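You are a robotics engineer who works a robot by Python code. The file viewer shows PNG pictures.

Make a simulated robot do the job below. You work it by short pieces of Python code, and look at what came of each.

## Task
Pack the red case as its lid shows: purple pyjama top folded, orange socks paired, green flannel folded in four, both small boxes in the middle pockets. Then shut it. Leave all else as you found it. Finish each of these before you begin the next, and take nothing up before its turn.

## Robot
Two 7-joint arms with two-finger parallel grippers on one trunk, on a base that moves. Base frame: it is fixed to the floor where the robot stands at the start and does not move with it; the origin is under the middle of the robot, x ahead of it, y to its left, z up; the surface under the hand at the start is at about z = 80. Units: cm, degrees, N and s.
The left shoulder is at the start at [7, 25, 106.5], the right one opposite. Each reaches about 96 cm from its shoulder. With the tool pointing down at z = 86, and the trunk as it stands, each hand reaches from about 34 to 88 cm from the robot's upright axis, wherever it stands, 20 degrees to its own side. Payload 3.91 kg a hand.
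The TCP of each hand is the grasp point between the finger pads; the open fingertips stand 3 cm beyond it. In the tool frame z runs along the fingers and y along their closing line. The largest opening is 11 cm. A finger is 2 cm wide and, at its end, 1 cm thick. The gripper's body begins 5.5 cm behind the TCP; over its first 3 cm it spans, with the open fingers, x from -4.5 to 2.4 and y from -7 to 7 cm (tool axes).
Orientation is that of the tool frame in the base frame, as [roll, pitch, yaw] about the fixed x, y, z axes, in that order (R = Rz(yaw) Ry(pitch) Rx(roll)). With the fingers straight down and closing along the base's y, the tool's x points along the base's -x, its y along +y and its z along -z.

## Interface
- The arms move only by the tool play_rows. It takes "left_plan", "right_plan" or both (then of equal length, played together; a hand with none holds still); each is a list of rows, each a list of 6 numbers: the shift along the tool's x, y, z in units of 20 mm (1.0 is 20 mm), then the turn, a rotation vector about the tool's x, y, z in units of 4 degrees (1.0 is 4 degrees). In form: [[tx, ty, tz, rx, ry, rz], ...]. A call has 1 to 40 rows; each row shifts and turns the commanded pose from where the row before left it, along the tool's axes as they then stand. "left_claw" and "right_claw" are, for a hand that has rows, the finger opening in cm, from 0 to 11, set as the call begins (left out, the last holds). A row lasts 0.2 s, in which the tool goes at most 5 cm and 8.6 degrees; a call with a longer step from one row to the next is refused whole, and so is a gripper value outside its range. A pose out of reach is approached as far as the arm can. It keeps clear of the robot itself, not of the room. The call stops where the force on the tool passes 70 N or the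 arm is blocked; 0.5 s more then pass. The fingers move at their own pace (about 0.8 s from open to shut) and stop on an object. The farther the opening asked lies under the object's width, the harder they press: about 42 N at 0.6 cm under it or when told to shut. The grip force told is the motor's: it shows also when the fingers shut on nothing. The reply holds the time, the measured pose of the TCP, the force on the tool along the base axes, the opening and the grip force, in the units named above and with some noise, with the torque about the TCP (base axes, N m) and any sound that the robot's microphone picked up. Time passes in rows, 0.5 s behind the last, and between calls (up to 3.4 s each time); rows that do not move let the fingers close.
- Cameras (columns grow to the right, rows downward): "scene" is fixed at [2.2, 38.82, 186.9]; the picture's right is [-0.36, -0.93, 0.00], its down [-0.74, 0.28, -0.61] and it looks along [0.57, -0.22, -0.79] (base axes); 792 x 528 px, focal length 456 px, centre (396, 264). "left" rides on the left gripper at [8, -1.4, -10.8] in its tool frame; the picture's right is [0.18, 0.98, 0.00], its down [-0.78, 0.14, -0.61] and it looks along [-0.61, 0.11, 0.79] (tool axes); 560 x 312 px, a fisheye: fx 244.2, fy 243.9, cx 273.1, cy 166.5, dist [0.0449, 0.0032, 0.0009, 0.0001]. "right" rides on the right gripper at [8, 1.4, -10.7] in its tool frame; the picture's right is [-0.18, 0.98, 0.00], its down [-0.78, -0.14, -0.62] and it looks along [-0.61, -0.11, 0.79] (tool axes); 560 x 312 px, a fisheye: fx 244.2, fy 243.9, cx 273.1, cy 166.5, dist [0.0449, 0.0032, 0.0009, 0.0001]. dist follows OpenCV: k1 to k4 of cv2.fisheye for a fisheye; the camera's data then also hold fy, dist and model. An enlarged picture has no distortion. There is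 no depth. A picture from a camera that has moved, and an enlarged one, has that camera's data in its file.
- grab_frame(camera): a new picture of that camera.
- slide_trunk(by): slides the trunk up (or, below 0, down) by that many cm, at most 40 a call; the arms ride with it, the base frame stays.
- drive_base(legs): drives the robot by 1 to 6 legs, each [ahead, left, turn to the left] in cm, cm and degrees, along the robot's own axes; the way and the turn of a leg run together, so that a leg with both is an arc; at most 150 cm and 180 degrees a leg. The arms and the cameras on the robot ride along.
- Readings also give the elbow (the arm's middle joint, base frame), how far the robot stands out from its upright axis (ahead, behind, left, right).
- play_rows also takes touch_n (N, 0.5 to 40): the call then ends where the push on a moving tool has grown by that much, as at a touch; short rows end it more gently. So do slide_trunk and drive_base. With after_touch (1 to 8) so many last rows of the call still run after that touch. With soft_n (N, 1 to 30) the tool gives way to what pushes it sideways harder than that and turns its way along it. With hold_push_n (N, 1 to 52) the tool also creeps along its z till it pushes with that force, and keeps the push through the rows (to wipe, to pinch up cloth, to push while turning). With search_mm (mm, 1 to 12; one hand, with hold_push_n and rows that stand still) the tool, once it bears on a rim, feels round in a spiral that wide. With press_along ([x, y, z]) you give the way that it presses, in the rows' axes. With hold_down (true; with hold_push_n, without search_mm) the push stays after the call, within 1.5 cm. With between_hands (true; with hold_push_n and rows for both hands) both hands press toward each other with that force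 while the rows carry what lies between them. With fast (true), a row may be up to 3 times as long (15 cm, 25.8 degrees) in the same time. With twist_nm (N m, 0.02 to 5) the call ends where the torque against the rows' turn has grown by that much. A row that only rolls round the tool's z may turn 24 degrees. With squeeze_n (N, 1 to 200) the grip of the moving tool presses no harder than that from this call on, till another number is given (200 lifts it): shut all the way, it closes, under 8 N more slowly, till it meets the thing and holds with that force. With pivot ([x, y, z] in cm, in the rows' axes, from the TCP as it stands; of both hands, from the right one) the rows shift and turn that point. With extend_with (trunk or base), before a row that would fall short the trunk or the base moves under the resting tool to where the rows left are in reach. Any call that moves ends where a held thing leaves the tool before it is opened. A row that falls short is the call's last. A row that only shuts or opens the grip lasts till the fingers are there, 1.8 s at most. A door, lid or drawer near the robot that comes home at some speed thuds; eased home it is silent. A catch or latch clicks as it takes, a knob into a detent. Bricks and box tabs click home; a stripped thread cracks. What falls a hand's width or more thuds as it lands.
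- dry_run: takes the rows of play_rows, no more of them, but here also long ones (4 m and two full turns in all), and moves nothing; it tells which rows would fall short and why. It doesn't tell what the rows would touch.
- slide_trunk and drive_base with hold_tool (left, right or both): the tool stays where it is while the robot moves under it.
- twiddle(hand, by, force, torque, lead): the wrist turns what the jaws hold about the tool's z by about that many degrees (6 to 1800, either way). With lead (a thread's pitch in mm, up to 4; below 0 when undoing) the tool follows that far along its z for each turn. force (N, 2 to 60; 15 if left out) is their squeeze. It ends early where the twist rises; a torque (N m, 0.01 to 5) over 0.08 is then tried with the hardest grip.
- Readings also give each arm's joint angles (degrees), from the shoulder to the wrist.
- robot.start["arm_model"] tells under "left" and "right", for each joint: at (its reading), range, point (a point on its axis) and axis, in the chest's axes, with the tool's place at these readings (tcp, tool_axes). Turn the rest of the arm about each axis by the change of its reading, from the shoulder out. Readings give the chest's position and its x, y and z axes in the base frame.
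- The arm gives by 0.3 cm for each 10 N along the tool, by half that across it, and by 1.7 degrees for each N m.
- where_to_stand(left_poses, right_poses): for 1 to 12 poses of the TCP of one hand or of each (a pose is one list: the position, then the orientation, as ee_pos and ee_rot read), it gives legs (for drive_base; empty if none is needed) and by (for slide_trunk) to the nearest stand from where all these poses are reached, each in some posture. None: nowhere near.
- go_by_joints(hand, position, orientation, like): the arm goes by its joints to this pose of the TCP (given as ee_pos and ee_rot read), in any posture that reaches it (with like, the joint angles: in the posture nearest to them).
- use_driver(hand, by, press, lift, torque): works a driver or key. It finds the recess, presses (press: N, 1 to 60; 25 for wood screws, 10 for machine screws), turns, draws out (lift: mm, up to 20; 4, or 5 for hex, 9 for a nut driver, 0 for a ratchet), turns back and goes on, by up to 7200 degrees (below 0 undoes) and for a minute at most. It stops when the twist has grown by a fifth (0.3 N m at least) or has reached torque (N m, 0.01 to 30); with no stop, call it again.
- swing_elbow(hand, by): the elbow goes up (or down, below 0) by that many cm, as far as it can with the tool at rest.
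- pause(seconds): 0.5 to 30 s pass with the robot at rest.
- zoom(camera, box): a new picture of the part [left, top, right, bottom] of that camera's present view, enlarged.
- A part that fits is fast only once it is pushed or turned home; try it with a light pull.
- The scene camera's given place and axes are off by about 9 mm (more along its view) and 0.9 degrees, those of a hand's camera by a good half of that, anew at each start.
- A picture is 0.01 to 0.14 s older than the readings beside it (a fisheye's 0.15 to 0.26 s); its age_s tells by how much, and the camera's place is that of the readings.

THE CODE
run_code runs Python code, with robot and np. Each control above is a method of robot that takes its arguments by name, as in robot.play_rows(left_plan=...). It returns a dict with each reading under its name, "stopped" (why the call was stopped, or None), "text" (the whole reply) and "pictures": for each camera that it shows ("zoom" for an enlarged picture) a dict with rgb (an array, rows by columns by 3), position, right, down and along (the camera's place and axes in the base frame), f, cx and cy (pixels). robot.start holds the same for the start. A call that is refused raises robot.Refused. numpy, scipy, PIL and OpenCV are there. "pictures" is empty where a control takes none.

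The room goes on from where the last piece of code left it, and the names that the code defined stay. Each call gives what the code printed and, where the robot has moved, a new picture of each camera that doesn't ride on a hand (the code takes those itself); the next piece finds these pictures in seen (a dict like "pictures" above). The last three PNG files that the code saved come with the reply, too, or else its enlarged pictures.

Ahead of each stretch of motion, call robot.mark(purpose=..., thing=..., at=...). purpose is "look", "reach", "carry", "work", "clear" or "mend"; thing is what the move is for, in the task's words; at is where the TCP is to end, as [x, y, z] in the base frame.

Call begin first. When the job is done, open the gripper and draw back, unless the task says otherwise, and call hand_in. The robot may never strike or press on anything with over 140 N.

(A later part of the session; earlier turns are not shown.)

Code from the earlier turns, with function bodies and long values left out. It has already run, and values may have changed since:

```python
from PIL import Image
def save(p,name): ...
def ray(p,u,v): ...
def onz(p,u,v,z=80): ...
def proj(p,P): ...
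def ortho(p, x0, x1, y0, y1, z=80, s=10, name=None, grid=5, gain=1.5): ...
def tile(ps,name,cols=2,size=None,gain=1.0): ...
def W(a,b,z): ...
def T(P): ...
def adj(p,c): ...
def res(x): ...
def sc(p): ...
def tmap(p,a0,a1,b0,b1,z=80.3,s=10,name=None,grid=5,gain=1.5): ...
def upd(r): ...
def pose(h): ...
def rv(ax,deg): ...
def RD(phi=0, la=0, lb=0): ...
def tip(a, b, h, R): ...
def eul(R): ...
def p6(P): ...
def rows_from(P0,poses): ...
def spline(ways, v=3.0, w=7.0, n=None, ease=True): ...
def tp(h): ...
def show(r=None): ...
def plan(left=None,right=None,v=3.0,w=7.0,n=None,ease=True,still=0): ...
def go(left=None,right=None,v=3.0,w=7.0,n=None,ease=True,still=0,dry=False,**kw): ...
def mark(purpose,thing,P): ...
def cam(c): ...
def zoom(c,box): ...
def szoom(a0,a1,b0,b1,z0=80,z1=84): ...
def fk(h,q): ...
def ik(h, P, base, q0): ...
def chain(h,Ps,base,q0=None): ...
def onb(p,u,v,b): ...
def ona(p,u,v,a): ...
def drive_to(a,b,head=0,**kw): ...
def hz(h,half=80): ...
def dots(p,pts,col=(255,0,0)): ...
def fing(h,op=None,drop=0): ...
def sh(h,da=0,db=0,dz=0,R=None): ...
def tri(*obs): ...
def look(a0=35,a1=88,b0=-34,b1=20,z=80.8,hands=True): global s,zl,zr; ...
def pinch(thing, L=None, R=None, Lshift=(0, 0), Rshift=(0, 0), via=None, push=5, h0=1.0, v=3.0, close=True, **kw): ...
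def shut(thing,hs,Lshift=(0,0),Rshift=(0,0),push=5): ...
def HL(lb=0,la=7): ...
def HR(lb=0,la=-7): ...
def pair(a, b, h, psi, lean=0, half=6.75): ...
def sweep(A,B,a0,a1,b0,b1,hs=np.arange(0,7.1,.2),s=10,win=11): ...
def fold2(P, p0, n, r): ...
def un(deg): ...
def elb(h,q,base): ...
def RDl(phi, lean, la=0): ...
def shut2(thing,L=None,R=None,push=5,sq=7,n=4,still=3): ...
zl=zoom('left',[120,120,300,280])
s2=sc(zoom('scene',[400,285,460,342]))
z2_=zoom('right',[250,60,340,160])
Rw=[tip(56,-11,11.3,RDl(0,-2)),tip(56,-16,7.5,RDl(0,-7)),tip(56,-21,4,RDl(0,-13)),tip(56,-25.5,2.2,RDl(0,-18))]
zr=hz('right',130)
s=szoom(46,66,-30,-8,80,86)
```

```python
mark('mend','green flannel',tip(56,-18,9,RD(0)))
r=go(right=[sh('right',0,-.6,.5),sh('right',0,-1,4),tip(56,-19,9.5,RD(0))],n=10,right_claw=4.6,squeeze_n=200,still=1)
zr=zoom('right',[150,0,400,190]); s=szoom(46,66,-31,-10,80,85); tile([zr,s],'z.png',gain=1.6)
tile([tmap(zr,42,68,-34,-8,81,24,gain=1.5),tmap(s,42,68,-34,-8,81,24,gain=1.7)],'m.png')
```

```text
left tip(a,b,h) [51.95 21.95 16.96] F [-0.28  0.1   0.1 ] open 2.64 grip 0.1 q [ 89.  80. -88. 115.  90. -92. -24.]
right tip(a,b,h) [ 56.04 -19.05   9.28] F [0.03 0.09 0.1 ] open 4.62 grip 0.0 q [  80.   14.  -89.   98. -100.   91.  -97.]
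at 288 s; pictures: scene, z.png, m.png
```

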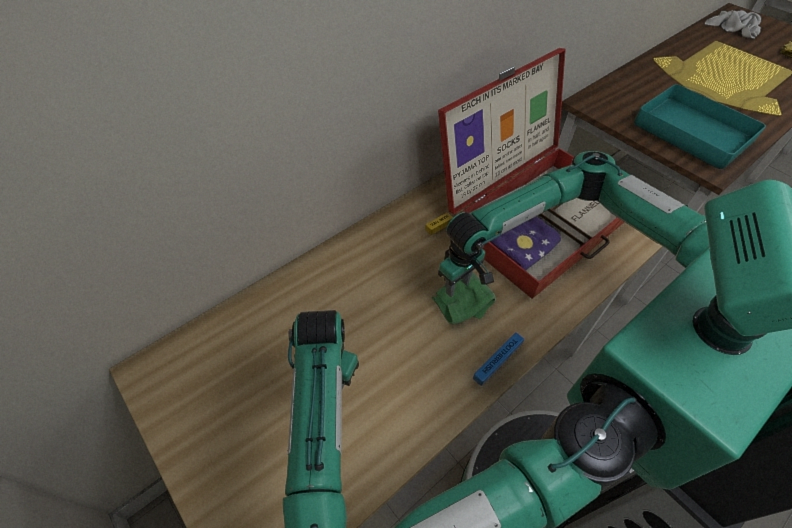

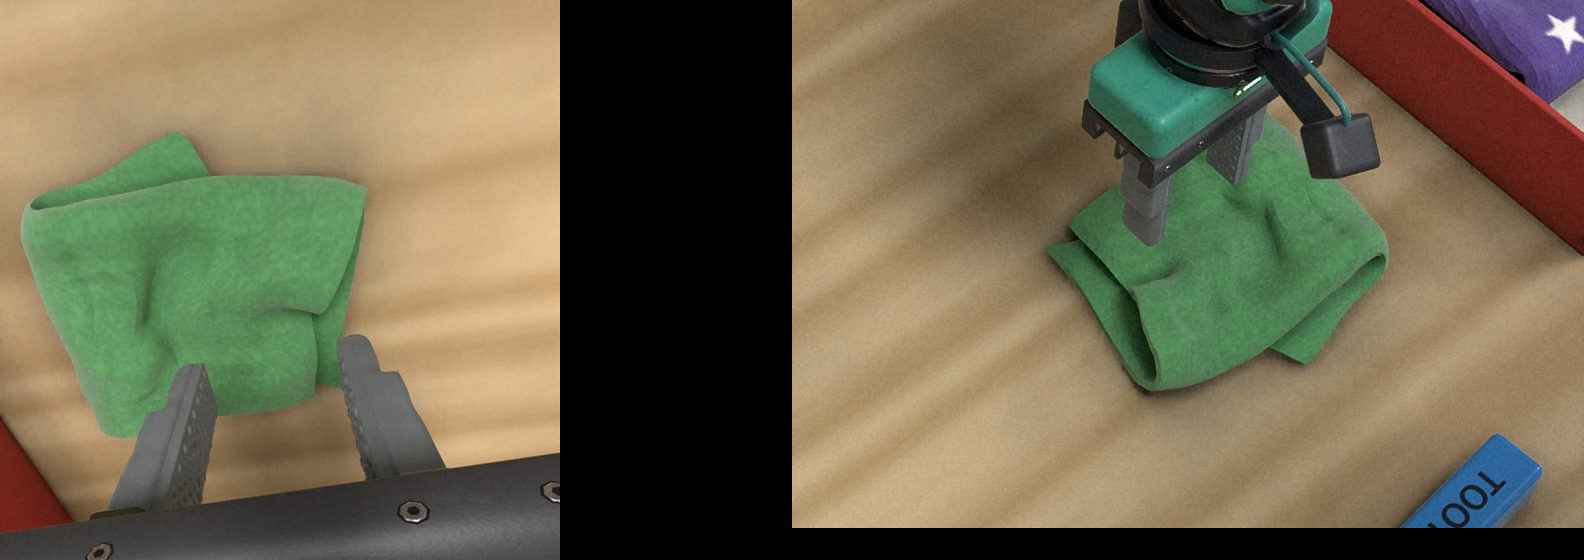

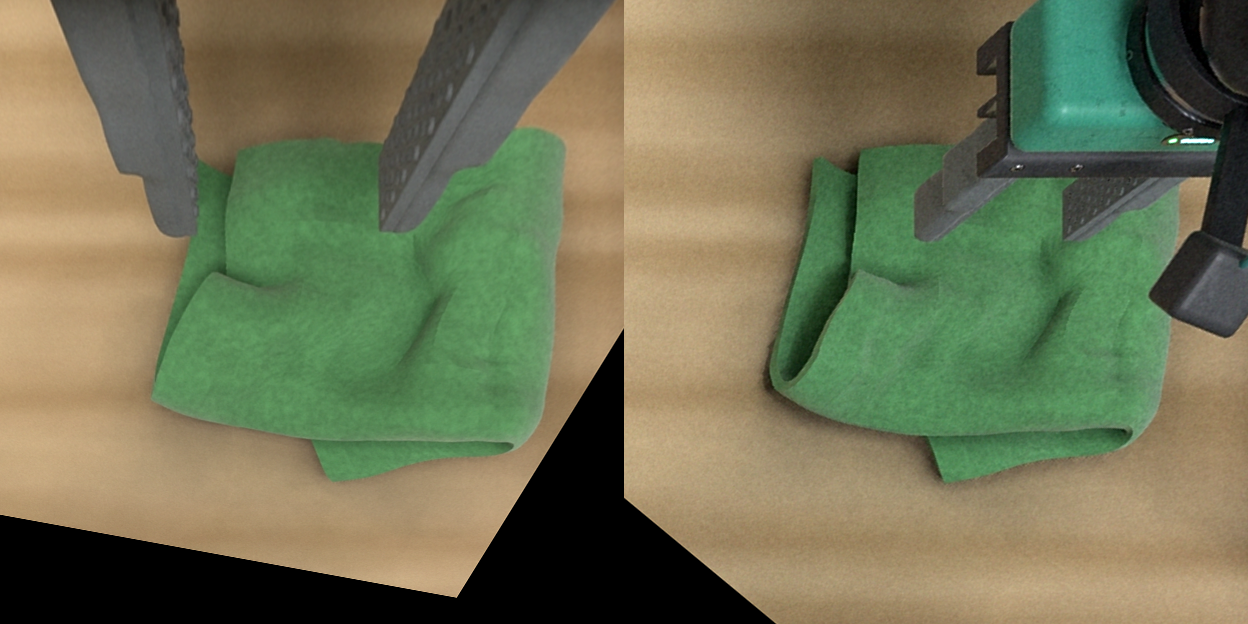

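```python
FR=RDl(-7,6)
mark('mend','green flannel',tip(59.4,-17.3,0.8,FR))
r=go(right=[tip(58.5,-17.6,6.5,RDl(-4,4)),tip(59.4,-17.3,4.2,FR)],v=2,still=1)
zr=hz('right',90); tile([dots(zr,fing('right',drop=3.6))],'z.png',cols=1,gain=1.5)
tmap(zr,52,66,-24,-10,80.8,40,'m.png',grid=1,gain=1.5)
```

```text
left tip(a,b,h) [51.93 21.97 16.95] F [-0.38  0.13  0.  ] open 2.64 grip 0.1 q [ 89.  80. -88. 115.  90. -92. -24.]
right tip(a,b,h) [ 59.39 -17.26   4.22] F [-0.25 -0.13  0.4 ] open 4.62 grip 0.2 q [  78.    8.  -92.   85. -102.   90.  -96.]
at 290 s; pictures: scene, z.png, m.png
```

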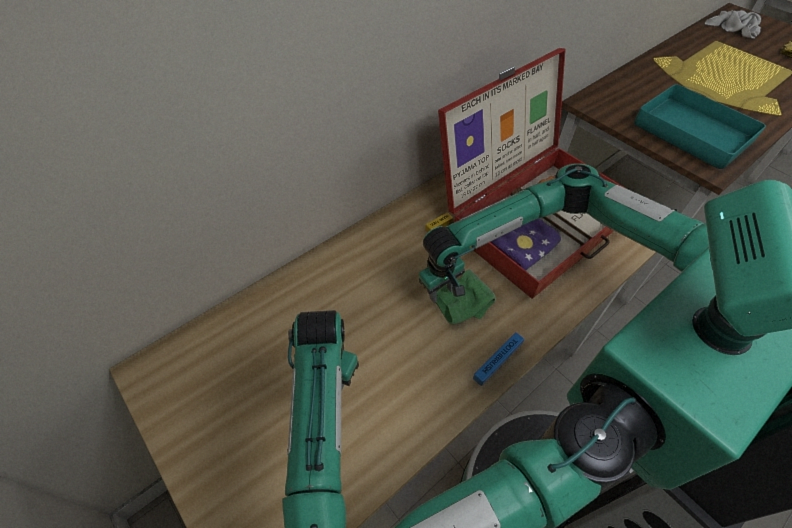

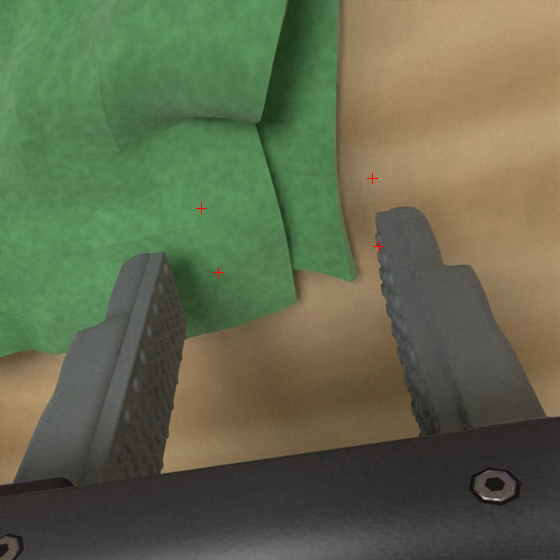

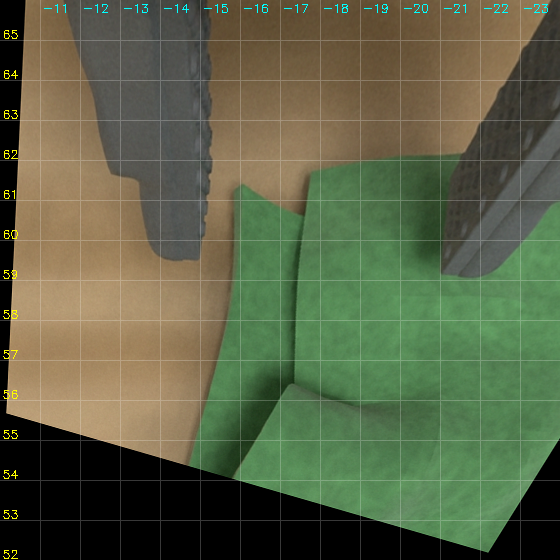

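```python
mark('mend','green flannel',tip(59.2,-17.4,0.8,FR))
r=go(right=[tip(59.2,-17.4,1.2,FR)],n=3,ease=False)
r=upd(robot.play_rows(right_plan=[[0.]*6]*5,hold_push_n=5)); show(r)
r=upd(robot.play_rows(right_plan=[[0.]*6]*5,hold_push_n=4,squeeze_n=30,right_claw=0)); show(r)
zr0=hz('right',90)
mark('mend','green flannel',tip(59.2,-21,11,RDl(-7,2)))
r=go(right=[tip(59.2,-18,5,RDl(-7,4)),tip(59.2,-22,11.5,RDl(-7,1))],v=2.2,still=1)
zr=hz('right',130); s=szoom(46,66,-33,-12,80,92); tile([zr0,zr],'z.png',gain=1.6); tile([s],'s.png',cols=1,gain=1.8)
```

```text
left tip(a,b,h) [51.94 21.97 16.95] F [-0.09  0.03  0.  ] open 2.64 grip 0.0 q [ 89.  80. -88. 115.  90. -92. -24.]
right tip(a,b,h) [ 59.19 -17.4    1.24] F [-0.06  0.44  1.5 ] open 4.62 grip 0.0 q [  76.    7.  -94.   83. -104.   89.  -96.]
left tip(a,b,h) [51.94 21.98 16.94] F [-0.19  0.06  0.2 ] open 2.64 grip 0.0 q [ 89.  80. -88. 115.  90. -92. -24.]
right tip(a,b,h) [ 59.19 -17.45   1.01] F [-0.03  1.17  3.9 ] open 4.6 grip 0.0 q [  76.    7.  -94.   83. -104.   89.  -96.]
left tip(a,b,h) [51.93 21.97 16.96] F [-0.09  0.03  0.  ] open 2.64 grip 0.2 q [ 89.  80. -88. 115.  90. -92. -24.]
right tip(a,b,h) [ 59.19 -17.37   1.2 ] F [ 0.38 -0.13  4.2 ] open 0.51 grip 26.5 q [  76.    7.  -94.   83. -104.   89.  -95.]
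left tip(a,b,h) [51.95 21.99 16.94] F [-0.16  0.16  0.1 ] open 2.64 grip 0.1 q [ 89.  80. -88. 115.  90. -92. -24.]
right tip(a,b,h) [ 59.2  -22.05  11.34] F [-0.16  0.16  0.1 ] open 0.48 grip 25.3 q [ 82.  17. -88.  95. -97.  92. -96.]
at 297 s; pictures: scene, z.png, s.png
```

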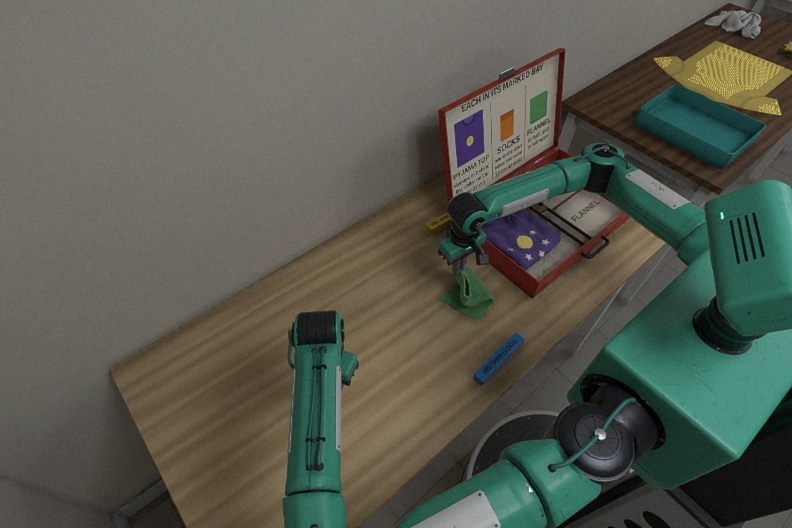

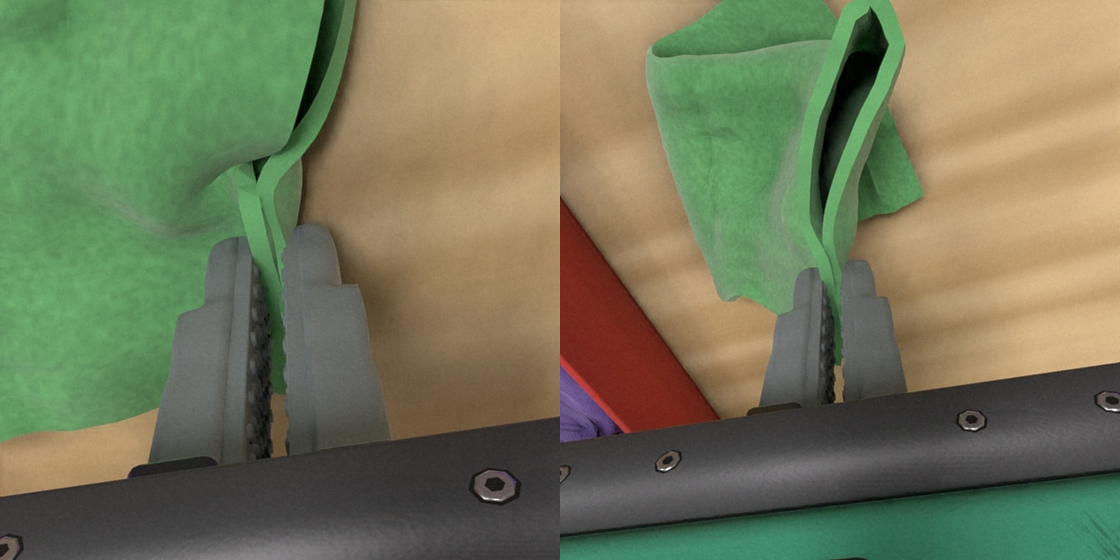

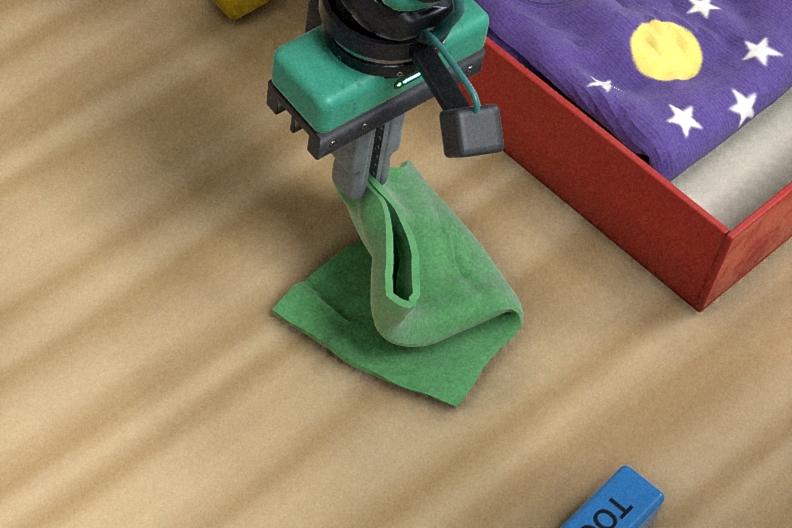

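```python
mark('mend','green flannel',tip(57,-26,32,RDl(-7,0)))
r=go(right=[tip(58.8,-25,21,RDl(-7,0)),tip(57,-26,32,RDl(-7,0))],v=2.8,still=2)
zr=hz('right',130); s=szoom(46,66,-33,-18,84,114); zl=zoom('left',[0,100,240,312]); tile([zr,zl],'z.png',gain=1.6); tile([s],'s.png',cols=1,gain=1.8)
```

```text
left tip(a,b,h) [51.97 21.97 16.93] F [-0.13 -0.06  0.1 ] open 2.64 grip 0.0 q [ 89.  80. -88. 115.  90. -92. -24.]
right tip(a,b,h) [ 57.05 -26.15  31.99] F [-0.32  0.32  0.1 ] open 0.48 grip 25.5 q [103.  23. -82.  99. -76. 100. -96.]
at 299 s; pictures: scene, z.png, s.png
```

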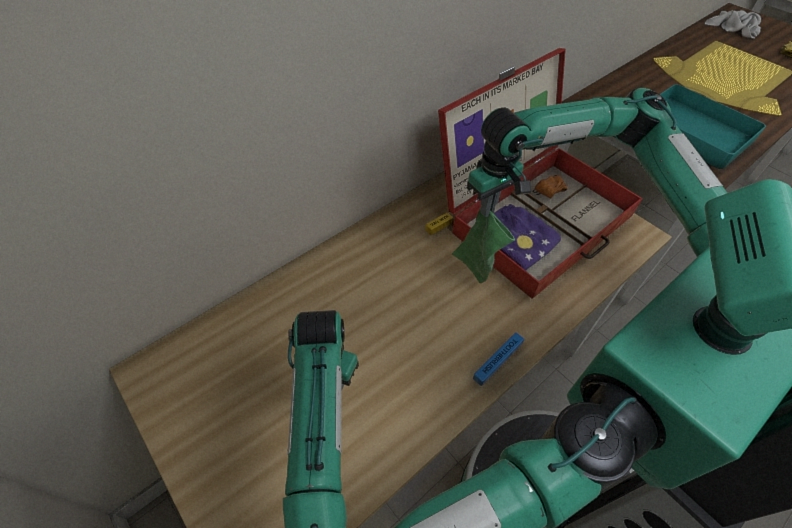

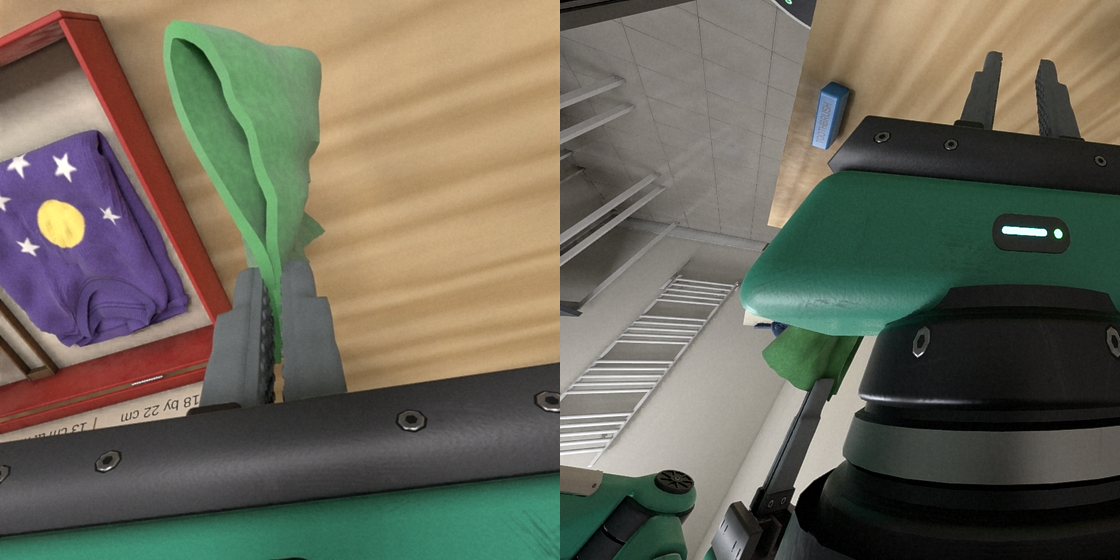

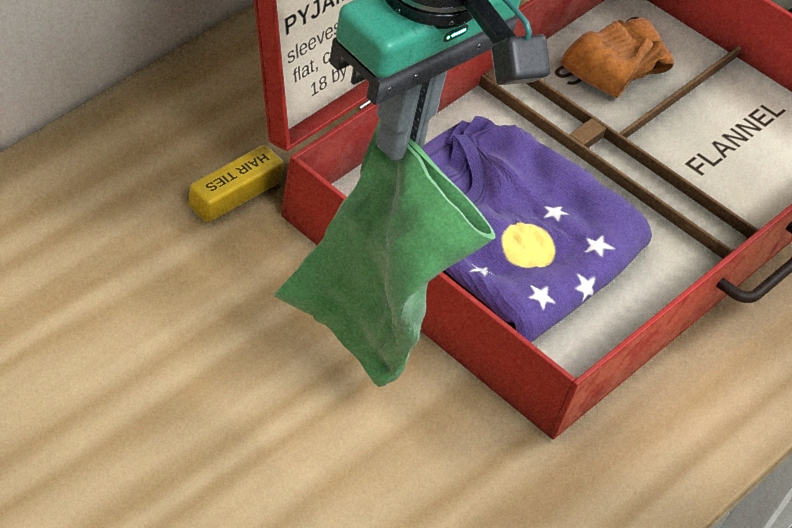

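```python
print(tri((zr,175,28),(s,494,235)),tri((zr,323,230),(s,276,294)),tri((zr,310,183),(s,383,386)))
Rw=[tip(53.5,-12,31,RDl(0,0)),tip(52,-2,28,RDl(0,0))]
Rw2=[tip(53,-7,22.5,RDl(0,-3)),tip(55,-14.5,14.5,RDl(0,-8)),tip(57,-22.5,6.5,RDl(0,-14)),tip(58.3,-28,1.8,RDl(0,-18))]
d=robot.dry_run(**plan(right=Rw+Rw2,v=3)); print(d['text'])
if 'every row' in d['text']:
    mark('mend','green flannel',Rw2[-1])
    r=go(right=Rw,v=3,still=1)
    r=go(right=Rw2,v=2.2,w=5,still=1)
    zr=hz('right',130); s=szoom(44,68,-33,-2,80,85); tile([zr,s],'z.png',gain=1.6); tmap(s,42,68,-34,0,80.6,26,'m.png',gain=1.7)
```

```text
[ 48.26 -26.73  29.53   0.07] [ 63.22 -23.94  10.92   0.12] [ 55.82 -24.64   9.9    3.41]
every row is in reach
left tip(a,b,h) [51.95 21.96 16.96] F [-0.19  0.06  0.  ] open 2.64 grip 0.2 q [ 89.  80. -88. 115.  90. -92. -24.]
right tip(a,b,h) [52.03 -2.02 27.96] F [-0.13  0.25  0.1 ] open 0.48 grip 25.1 q [102.  -9. -85.  79. -79.  95. -91.]
left tip(a,b,h) [51.93 21.97 16.95] F [-0.13 -0.06  0.2 ] open 2.64 grip 0.1 q [ 89.  80. -88. 115.  90. -92. -25.]
right tip(a,b,h) [ 58.4  -28.     1.91] F [-0.09  0.66  1.4 ] open 0.48 grip 25.9 q [  76.   34.  -95.  102.  -97.   64. -113.]
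at 310 s; pictures: scene, z.png, m.png
```

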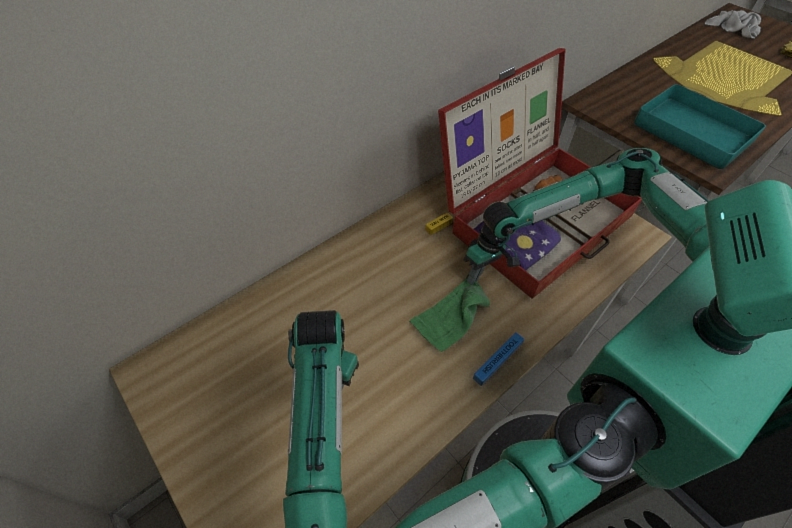

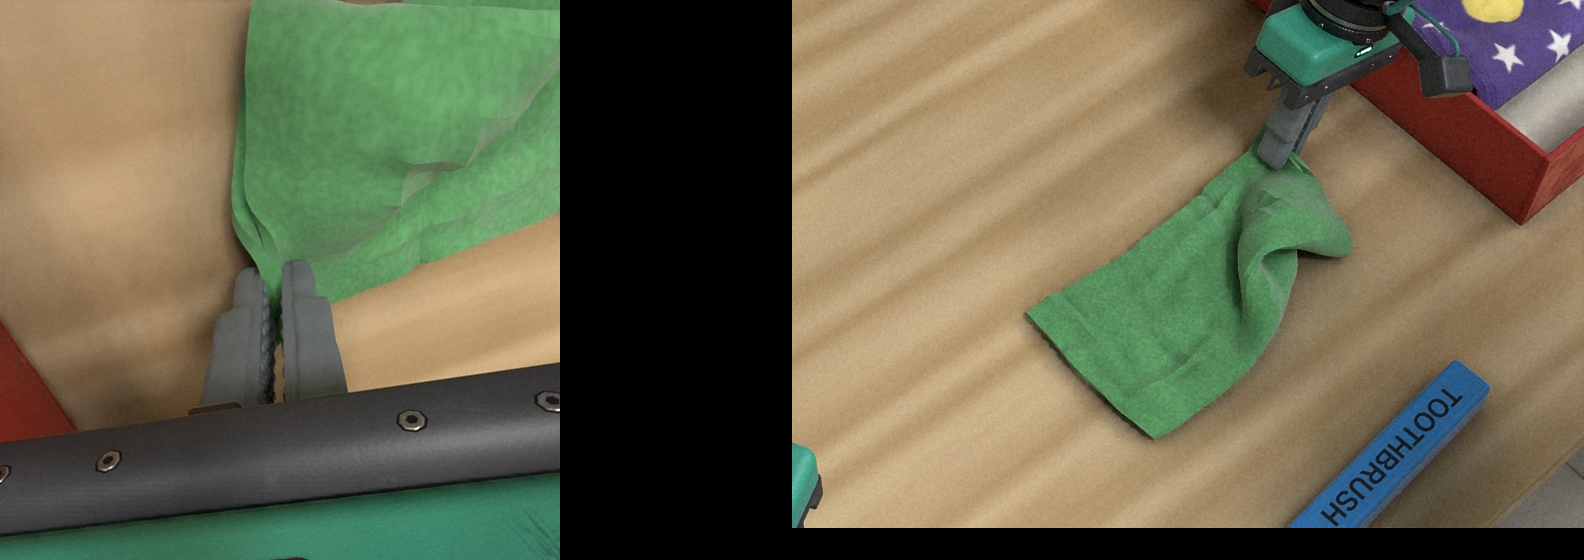

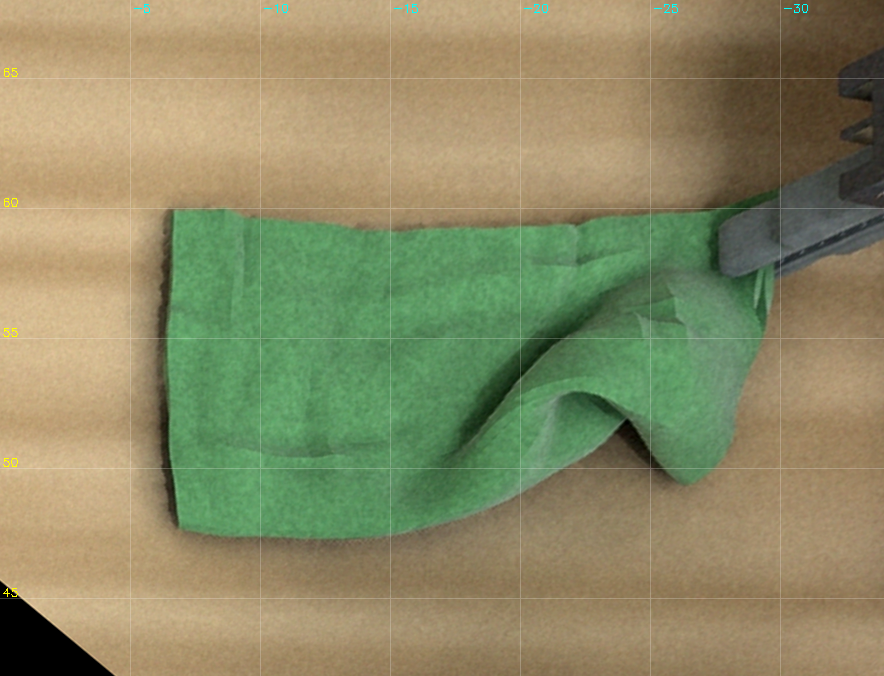

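```python
mark('mend','green flannel',tip(58,-28.5,2,RDl(22,-24)))
r=go(right=[tip(58.0,-28.2,2.3,RDl(22,-24))],n=5)
s1=szoom(44,68,-33,-2,80,85); tmap(s1,42,68,-34,0,80.6,20,'m1.png',gain=1.7)
r=go(right=[tip(58.3,-29.3,2.4,RDl(20,-18)),tip(58.5,-31,3.4,RDl(12,-4)),tip(56,-29,7.5,RDl(0,0))],n=9,right_claw=3,squeeze_n=200,still=1)
zr=hz('right',130); s=szoom(44,68,-33,-2,80,85); tile([zr,s],'z.png',gain=1.6); tmap(s,42,68,-34,0,80.6,26,'m.png',gain=1.7)
```

```text
left tip(a,b,h) [51.95 21.98 16.93] F [-0.16  0.16  0.1 ] open 2.64 grip 0.1 q [ 89.  80. -88. 115.  90. -92. -25.]
right tip(a,b,h) [ 58.12 -28.21   2.27] F [-0.25  0.19  0.3 ] open 0.48 grip 25.6 q [  74.   34.  -92.   97.  -85.   65. -144.]
left tip(a,b,h) [51.95 21.95 16.96] F [-0.09  0.03  0.2 ] open 2.64 grip 0.0 q [ 89.  80. -88. 115.  90. -92. -24.]
right tip(a,b,h) [ 55.87 -29.04   7.52] F [-0.51  0.06  0.3 ] open 2.97 grip 0.2 q [  86.   28.  -98.  107.  -96.   81. -102.]
at 314 s; pictures: scene, m1.png, z.png, m.png
```

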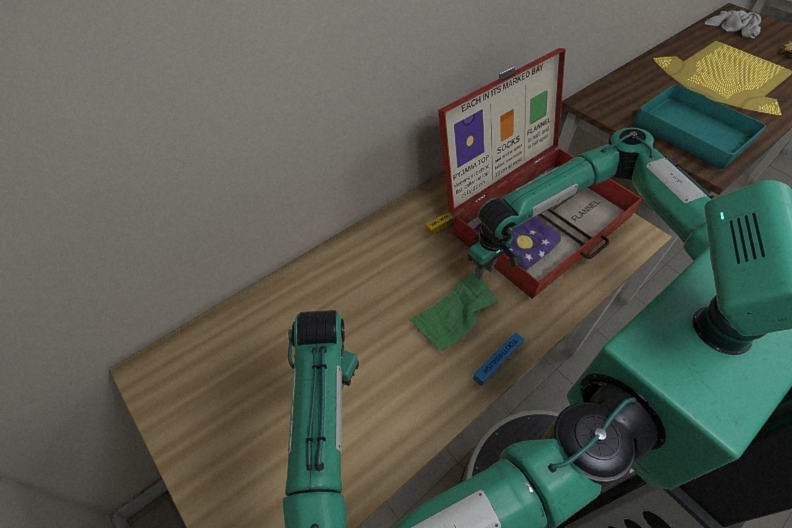

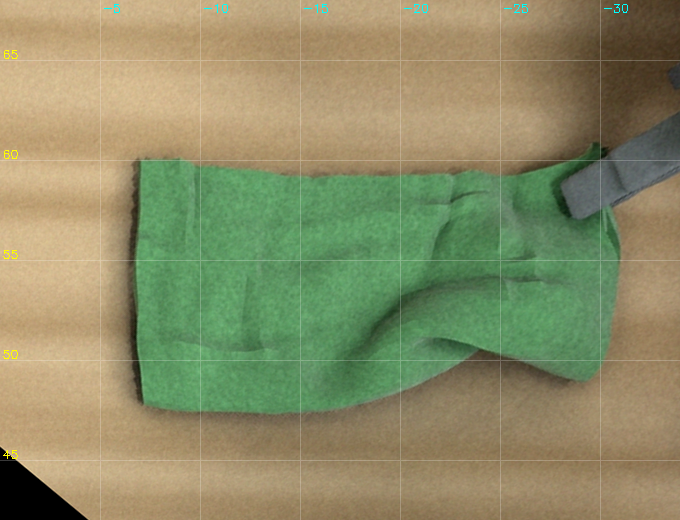

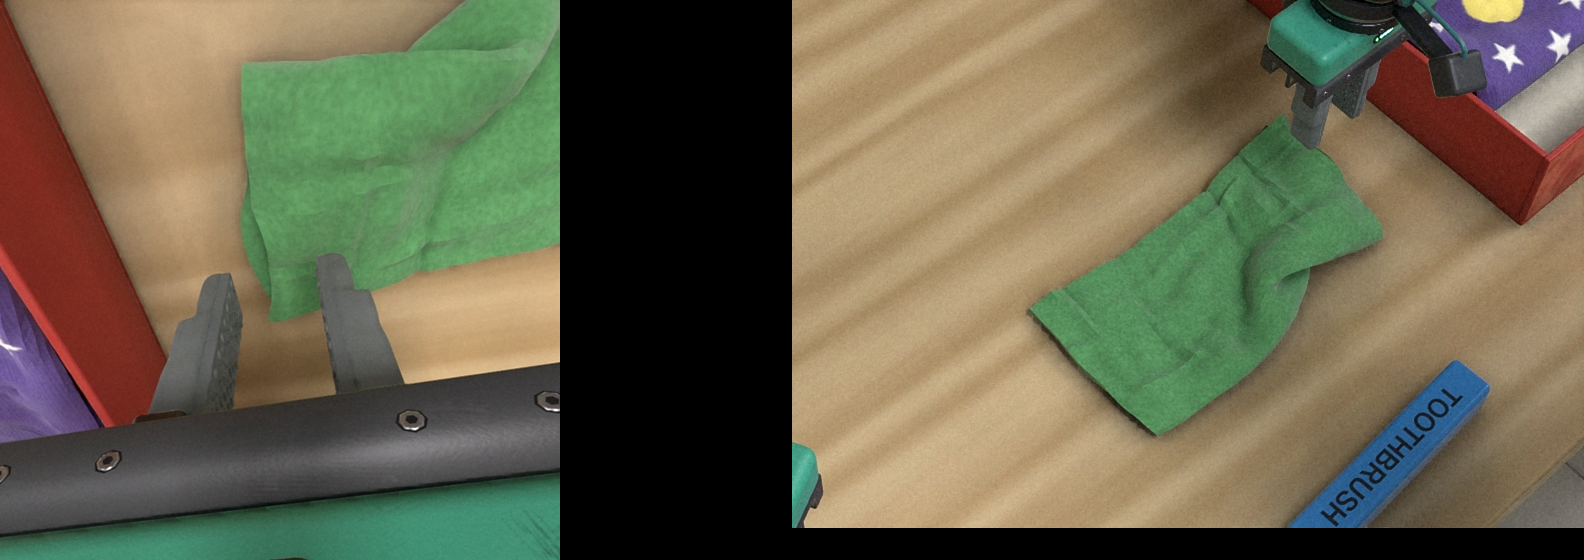

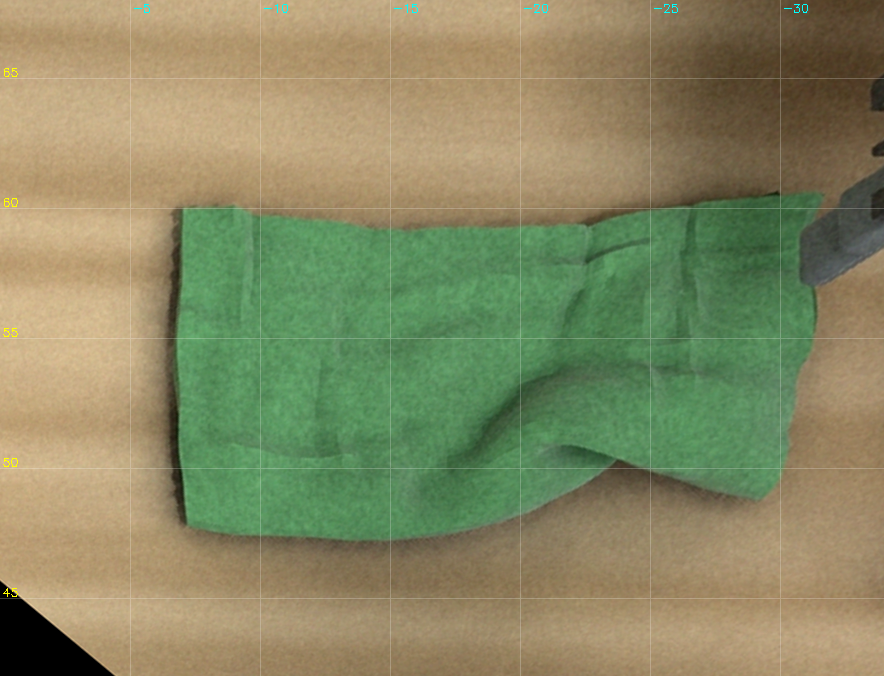

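```python
FE=RDl(-9,-4)
mark('mend','green flannel',tip(54.5,-29.5,0.5,FE))
r=go(right=[tip(54.6,-29.4,4,FE),tip(54.5,-29.5,.9,FE)],v=1.8,right_claw=4.8)
r=upd(robot.play_rows(right_plan=[[0.]*6]*5,hold_push_n=6)); show(r)
zr0=hz('right',90); tile([zr0],'z.png',cols=1,gain=1.6)
```

```text
left tip(a,b,h) [51.88 21.97 16.98] F [-0.16  0.16  0.3 ] open 2.64 grip 0.2 q [ 89.  80. -88. 115.  90. -92. -25.]
right tip(a,b,h) [ 54.56 -29.44   1.22] F [-0.41  0.03  7.2 ] open 4.77 grip 0.3 q [  80.   30. -100.  107. -103.   74.  -92.]
left tip(a,b,h) [51.93 21.99 16.95] F [-0.19  0.06  0.2 ] open 2.64 grip 0.0 q [ 89.  80. -88. 115.  90. -92. -25.]
right tip(a,b,h) [ 54.55 -29.45   1.24] F [-0.16  0.47  6.1 ] open 4.8 grip 0.4 q [  80.   30. -100.  107. -103.   74.  -92.]
at 317 s; pictures: scene, z.png
```

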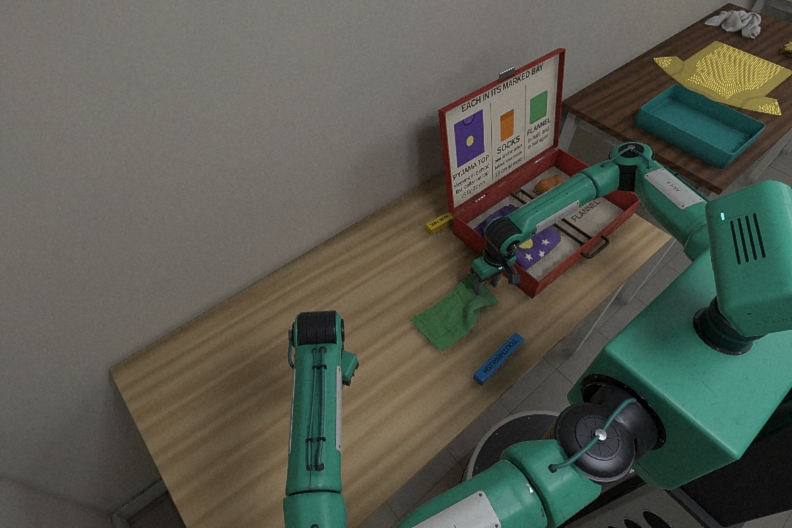

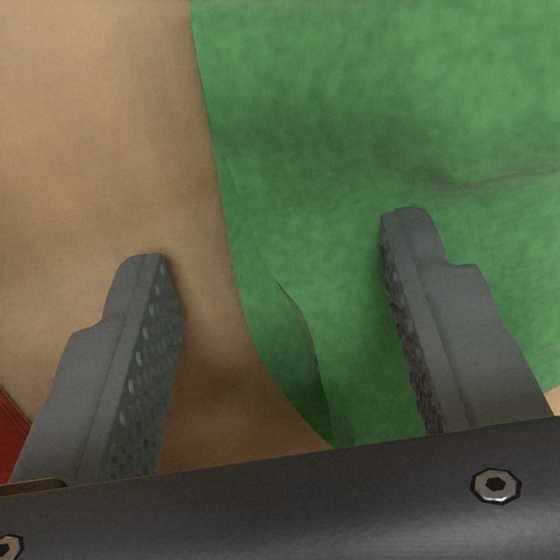

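```python
FD=RDl(0,5)
mark('mend','green flannel',tip(53.6,-8.6,0.5,FD))
r=go(right=[sh('right',0,0,4),tip(53.8,-17,7.5,RDl(-3,2)),tip(53.6,-8.6,3.8,FD)],v=2.6,still=1)
zr=hz('right',100); s=szoom(44,64,-33,-4,80,84); tile([dots(zr,fing('right',drop=3.4)),s],'z.png',gain=1.6); tmap(zr,45,63,-16,-2,80.5,36,'m.png',grid=1,gain=1.5)
```

```text
left tip(a,b,h) [51.95 21.95 16.96] F [-0.13 -0.06  0.1 ] open 2.64 grip 0.1 q [ 89.  80. -88. 115.  90. -92. -24.]
right tip(a,b,h) [53.51 -8.71  3.43] F [-0.54 -0.03  0.2 ] open 4.77 grip 0.1 q [  82.   -4. -100.   84.  -98.   85.  -92.]
at 320 s; pictures: scene, z.png, m.png
```

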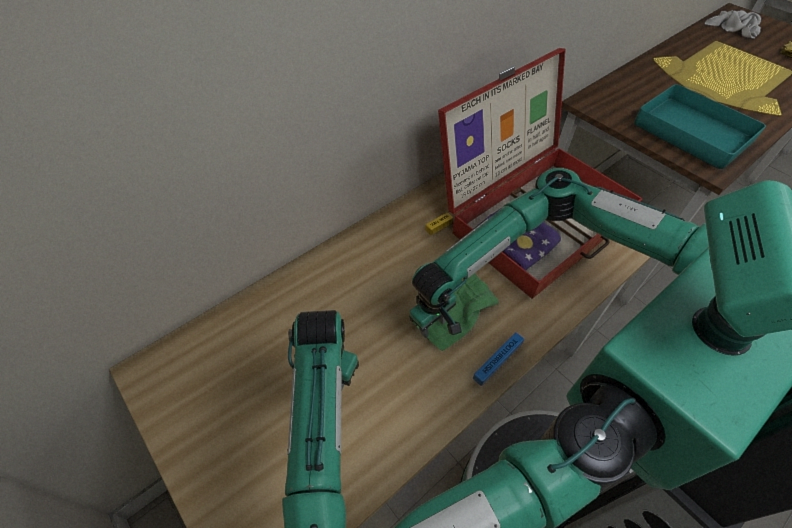

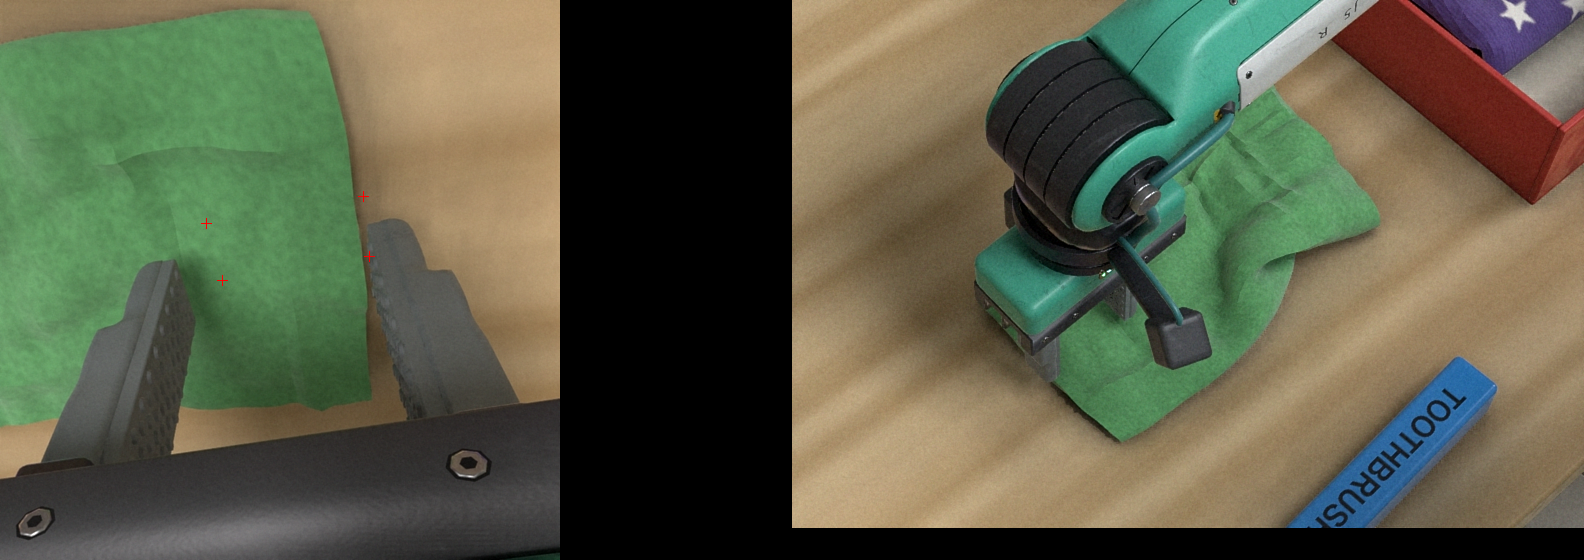

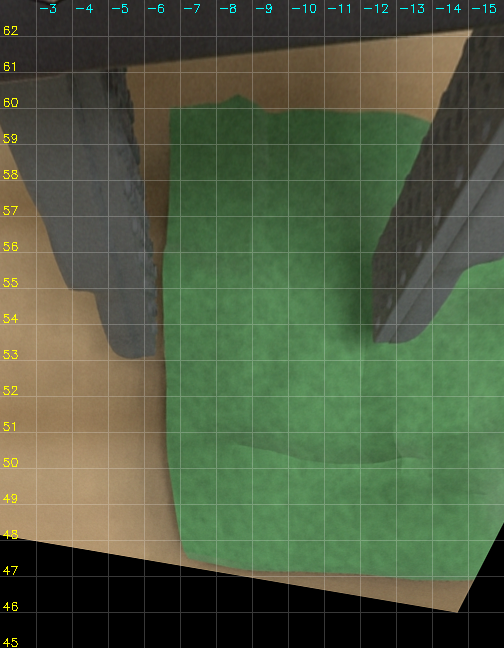

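```python
print(tp('right'), tp('left'))
```

```text
[53.51 -8.71  3.43] [51.95 21.95 16.96]
at 320 s; pictures: none, as the robot has not moved
```

```python
ps=szoom(42,66,-36,-2,80,84)
tmap(ps,42,66,-36,-2,80.6,25,'m1.png',2,1.3)
pr=cam('right'); pl_=cam('left')
tile([pr,pl_],'m2.png',2,gain=1.2)
z=hz('right',110)
Image.fromarray(dots(z,fing('right',drop=3.1))).save('m3.png') if not isinstance(dots(z,fing('right',drop=3.1)),dict) else tile([dots(z,fing('right',drop=3.1))],'m3.png',1)
```

```text
at 320 s; pictures: m1.png, m2.png, m3.png
```

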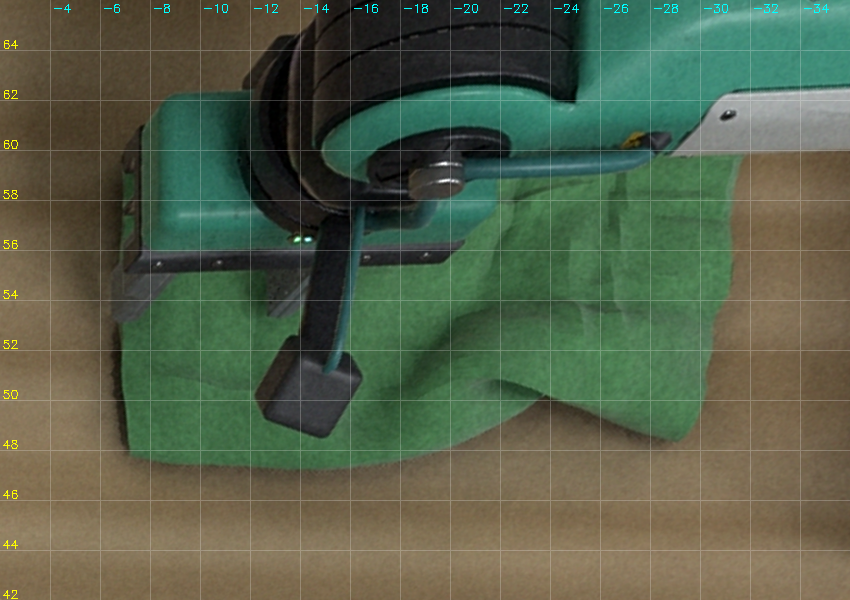

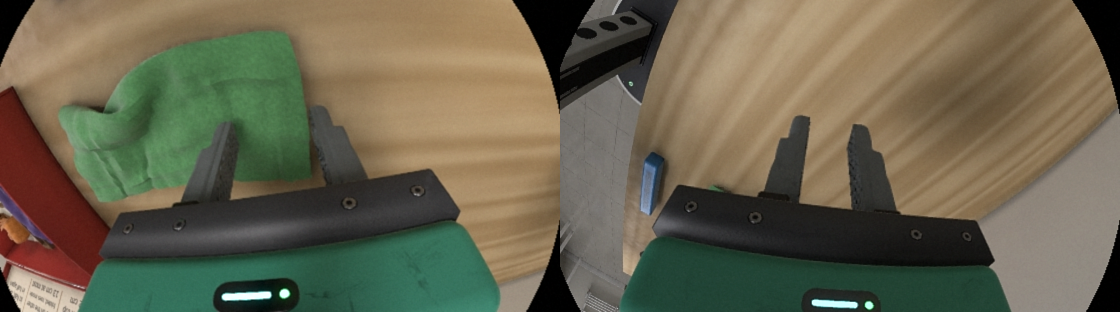

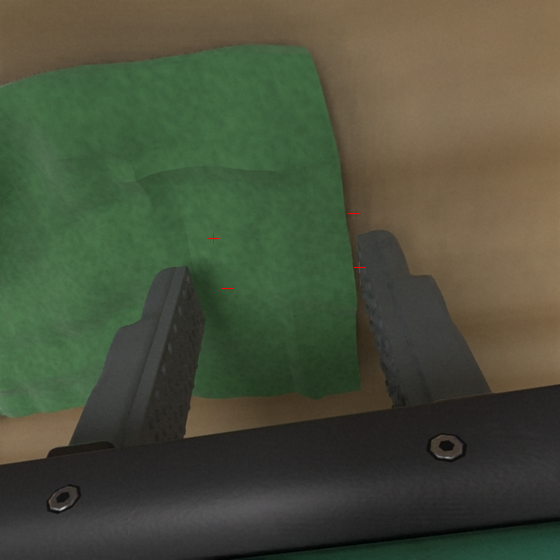

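```python
mark('mend','green flannel',tip(53.7,-8.1,0.3,FD))
r=go(right=[tip(53.7,-8.1,1.0,FD)],v=2.0)
r=upd(robot.play_rows(right_plan=[[0.]*6]*6,hold_push_n=5)); show(r)
z=hz('right',110); tile([z],'m3.png',1,gain=1.2)
```

```text
left tip(a,b,h) [51.95 21.99 16.94] F [-0.09  0.03  0.1 ] open 2.64 grip 0.0 q [ 89.  80. -88. 115.  90. -92. -24.]
right tip(a,b,h) [53.69 -8.03  1.04] F [-0.47 -0.16  0.6 ] open 4.77 grip 0.2 q [  80.   -5. -101.   81.  -99.   84.  -93.]
left tip(a,b,h) [51.92 21.98 16.95] F [-0.22 -0.03  0.2 ] open 2.64 grip 0.0 q [ 89.  80. -88. 115.  90. -92. -24.]
right tip(a,b,h) [53.69 -8.06  0.68] F [-0.63  0.32  3.8 ] open 4.77 grip 0.0 q [  80.   -5. -101.   81.  -99.   83.  -93.]
at 322 s; pictures: scene, m3.png
```

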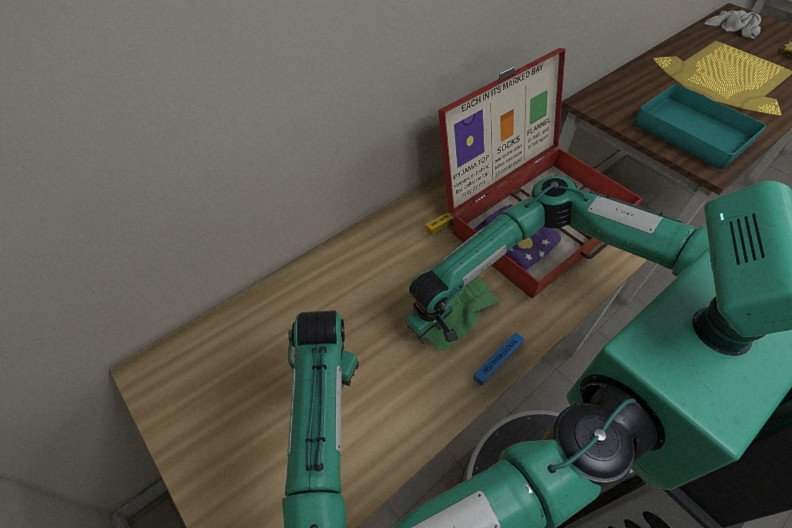

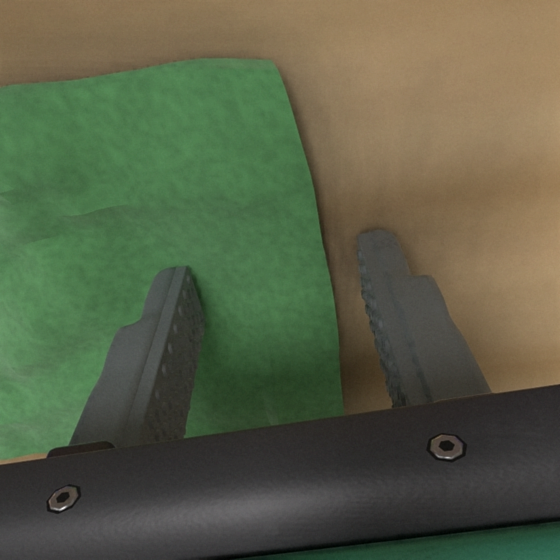

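```python
FD2=RDl(0,7)
mark('mend','green flannel',sh('right',0,-0.4,0,FD2))
r=go(right=[sh('right',0,-0.4,0,FD2)],n=3,still=1,hold_push_n=7)
r=go(right=[sh('right',0,-0.3,0)],n=3,still=3,hold_push_n=7,squeeze_n=28,right_claw=0)
z=hz('right',110); tile([z,cam('right')],'m3.png',2,gain=1.2)
```

```text
left tip(a,b,h) [51.92 22.   16.93] F [-0.13 -0.06  0.1 ] open 2.64 grip 0.1 q [ 89.  80. -88. 115.  90. -92. -24.]
right tip(a,b,h) [53.68 -8.32  0.69] F [-0.75  4.37  5.6 ] open 4.82 grip 0.8 q [  80.   -5. -102.   80.  -99.   84.  -93.]
left tip(a,b,h) [51.91 21.98 16.95] F [-0.19  0.06  0.1 ] open 2.64 grip 0.1 q [ 89.  80. -88. 115.  90. -92. -24.]
right tip(a,b,h) [53.73 -8.82  0.77] F [-0.25 -0.44  8.5 ] open 0.68 grip 17.2 q [  80.   -5. -102.   81.  -99.   84.  -93.]
at 325 s; pictures: scene, m3.png
```

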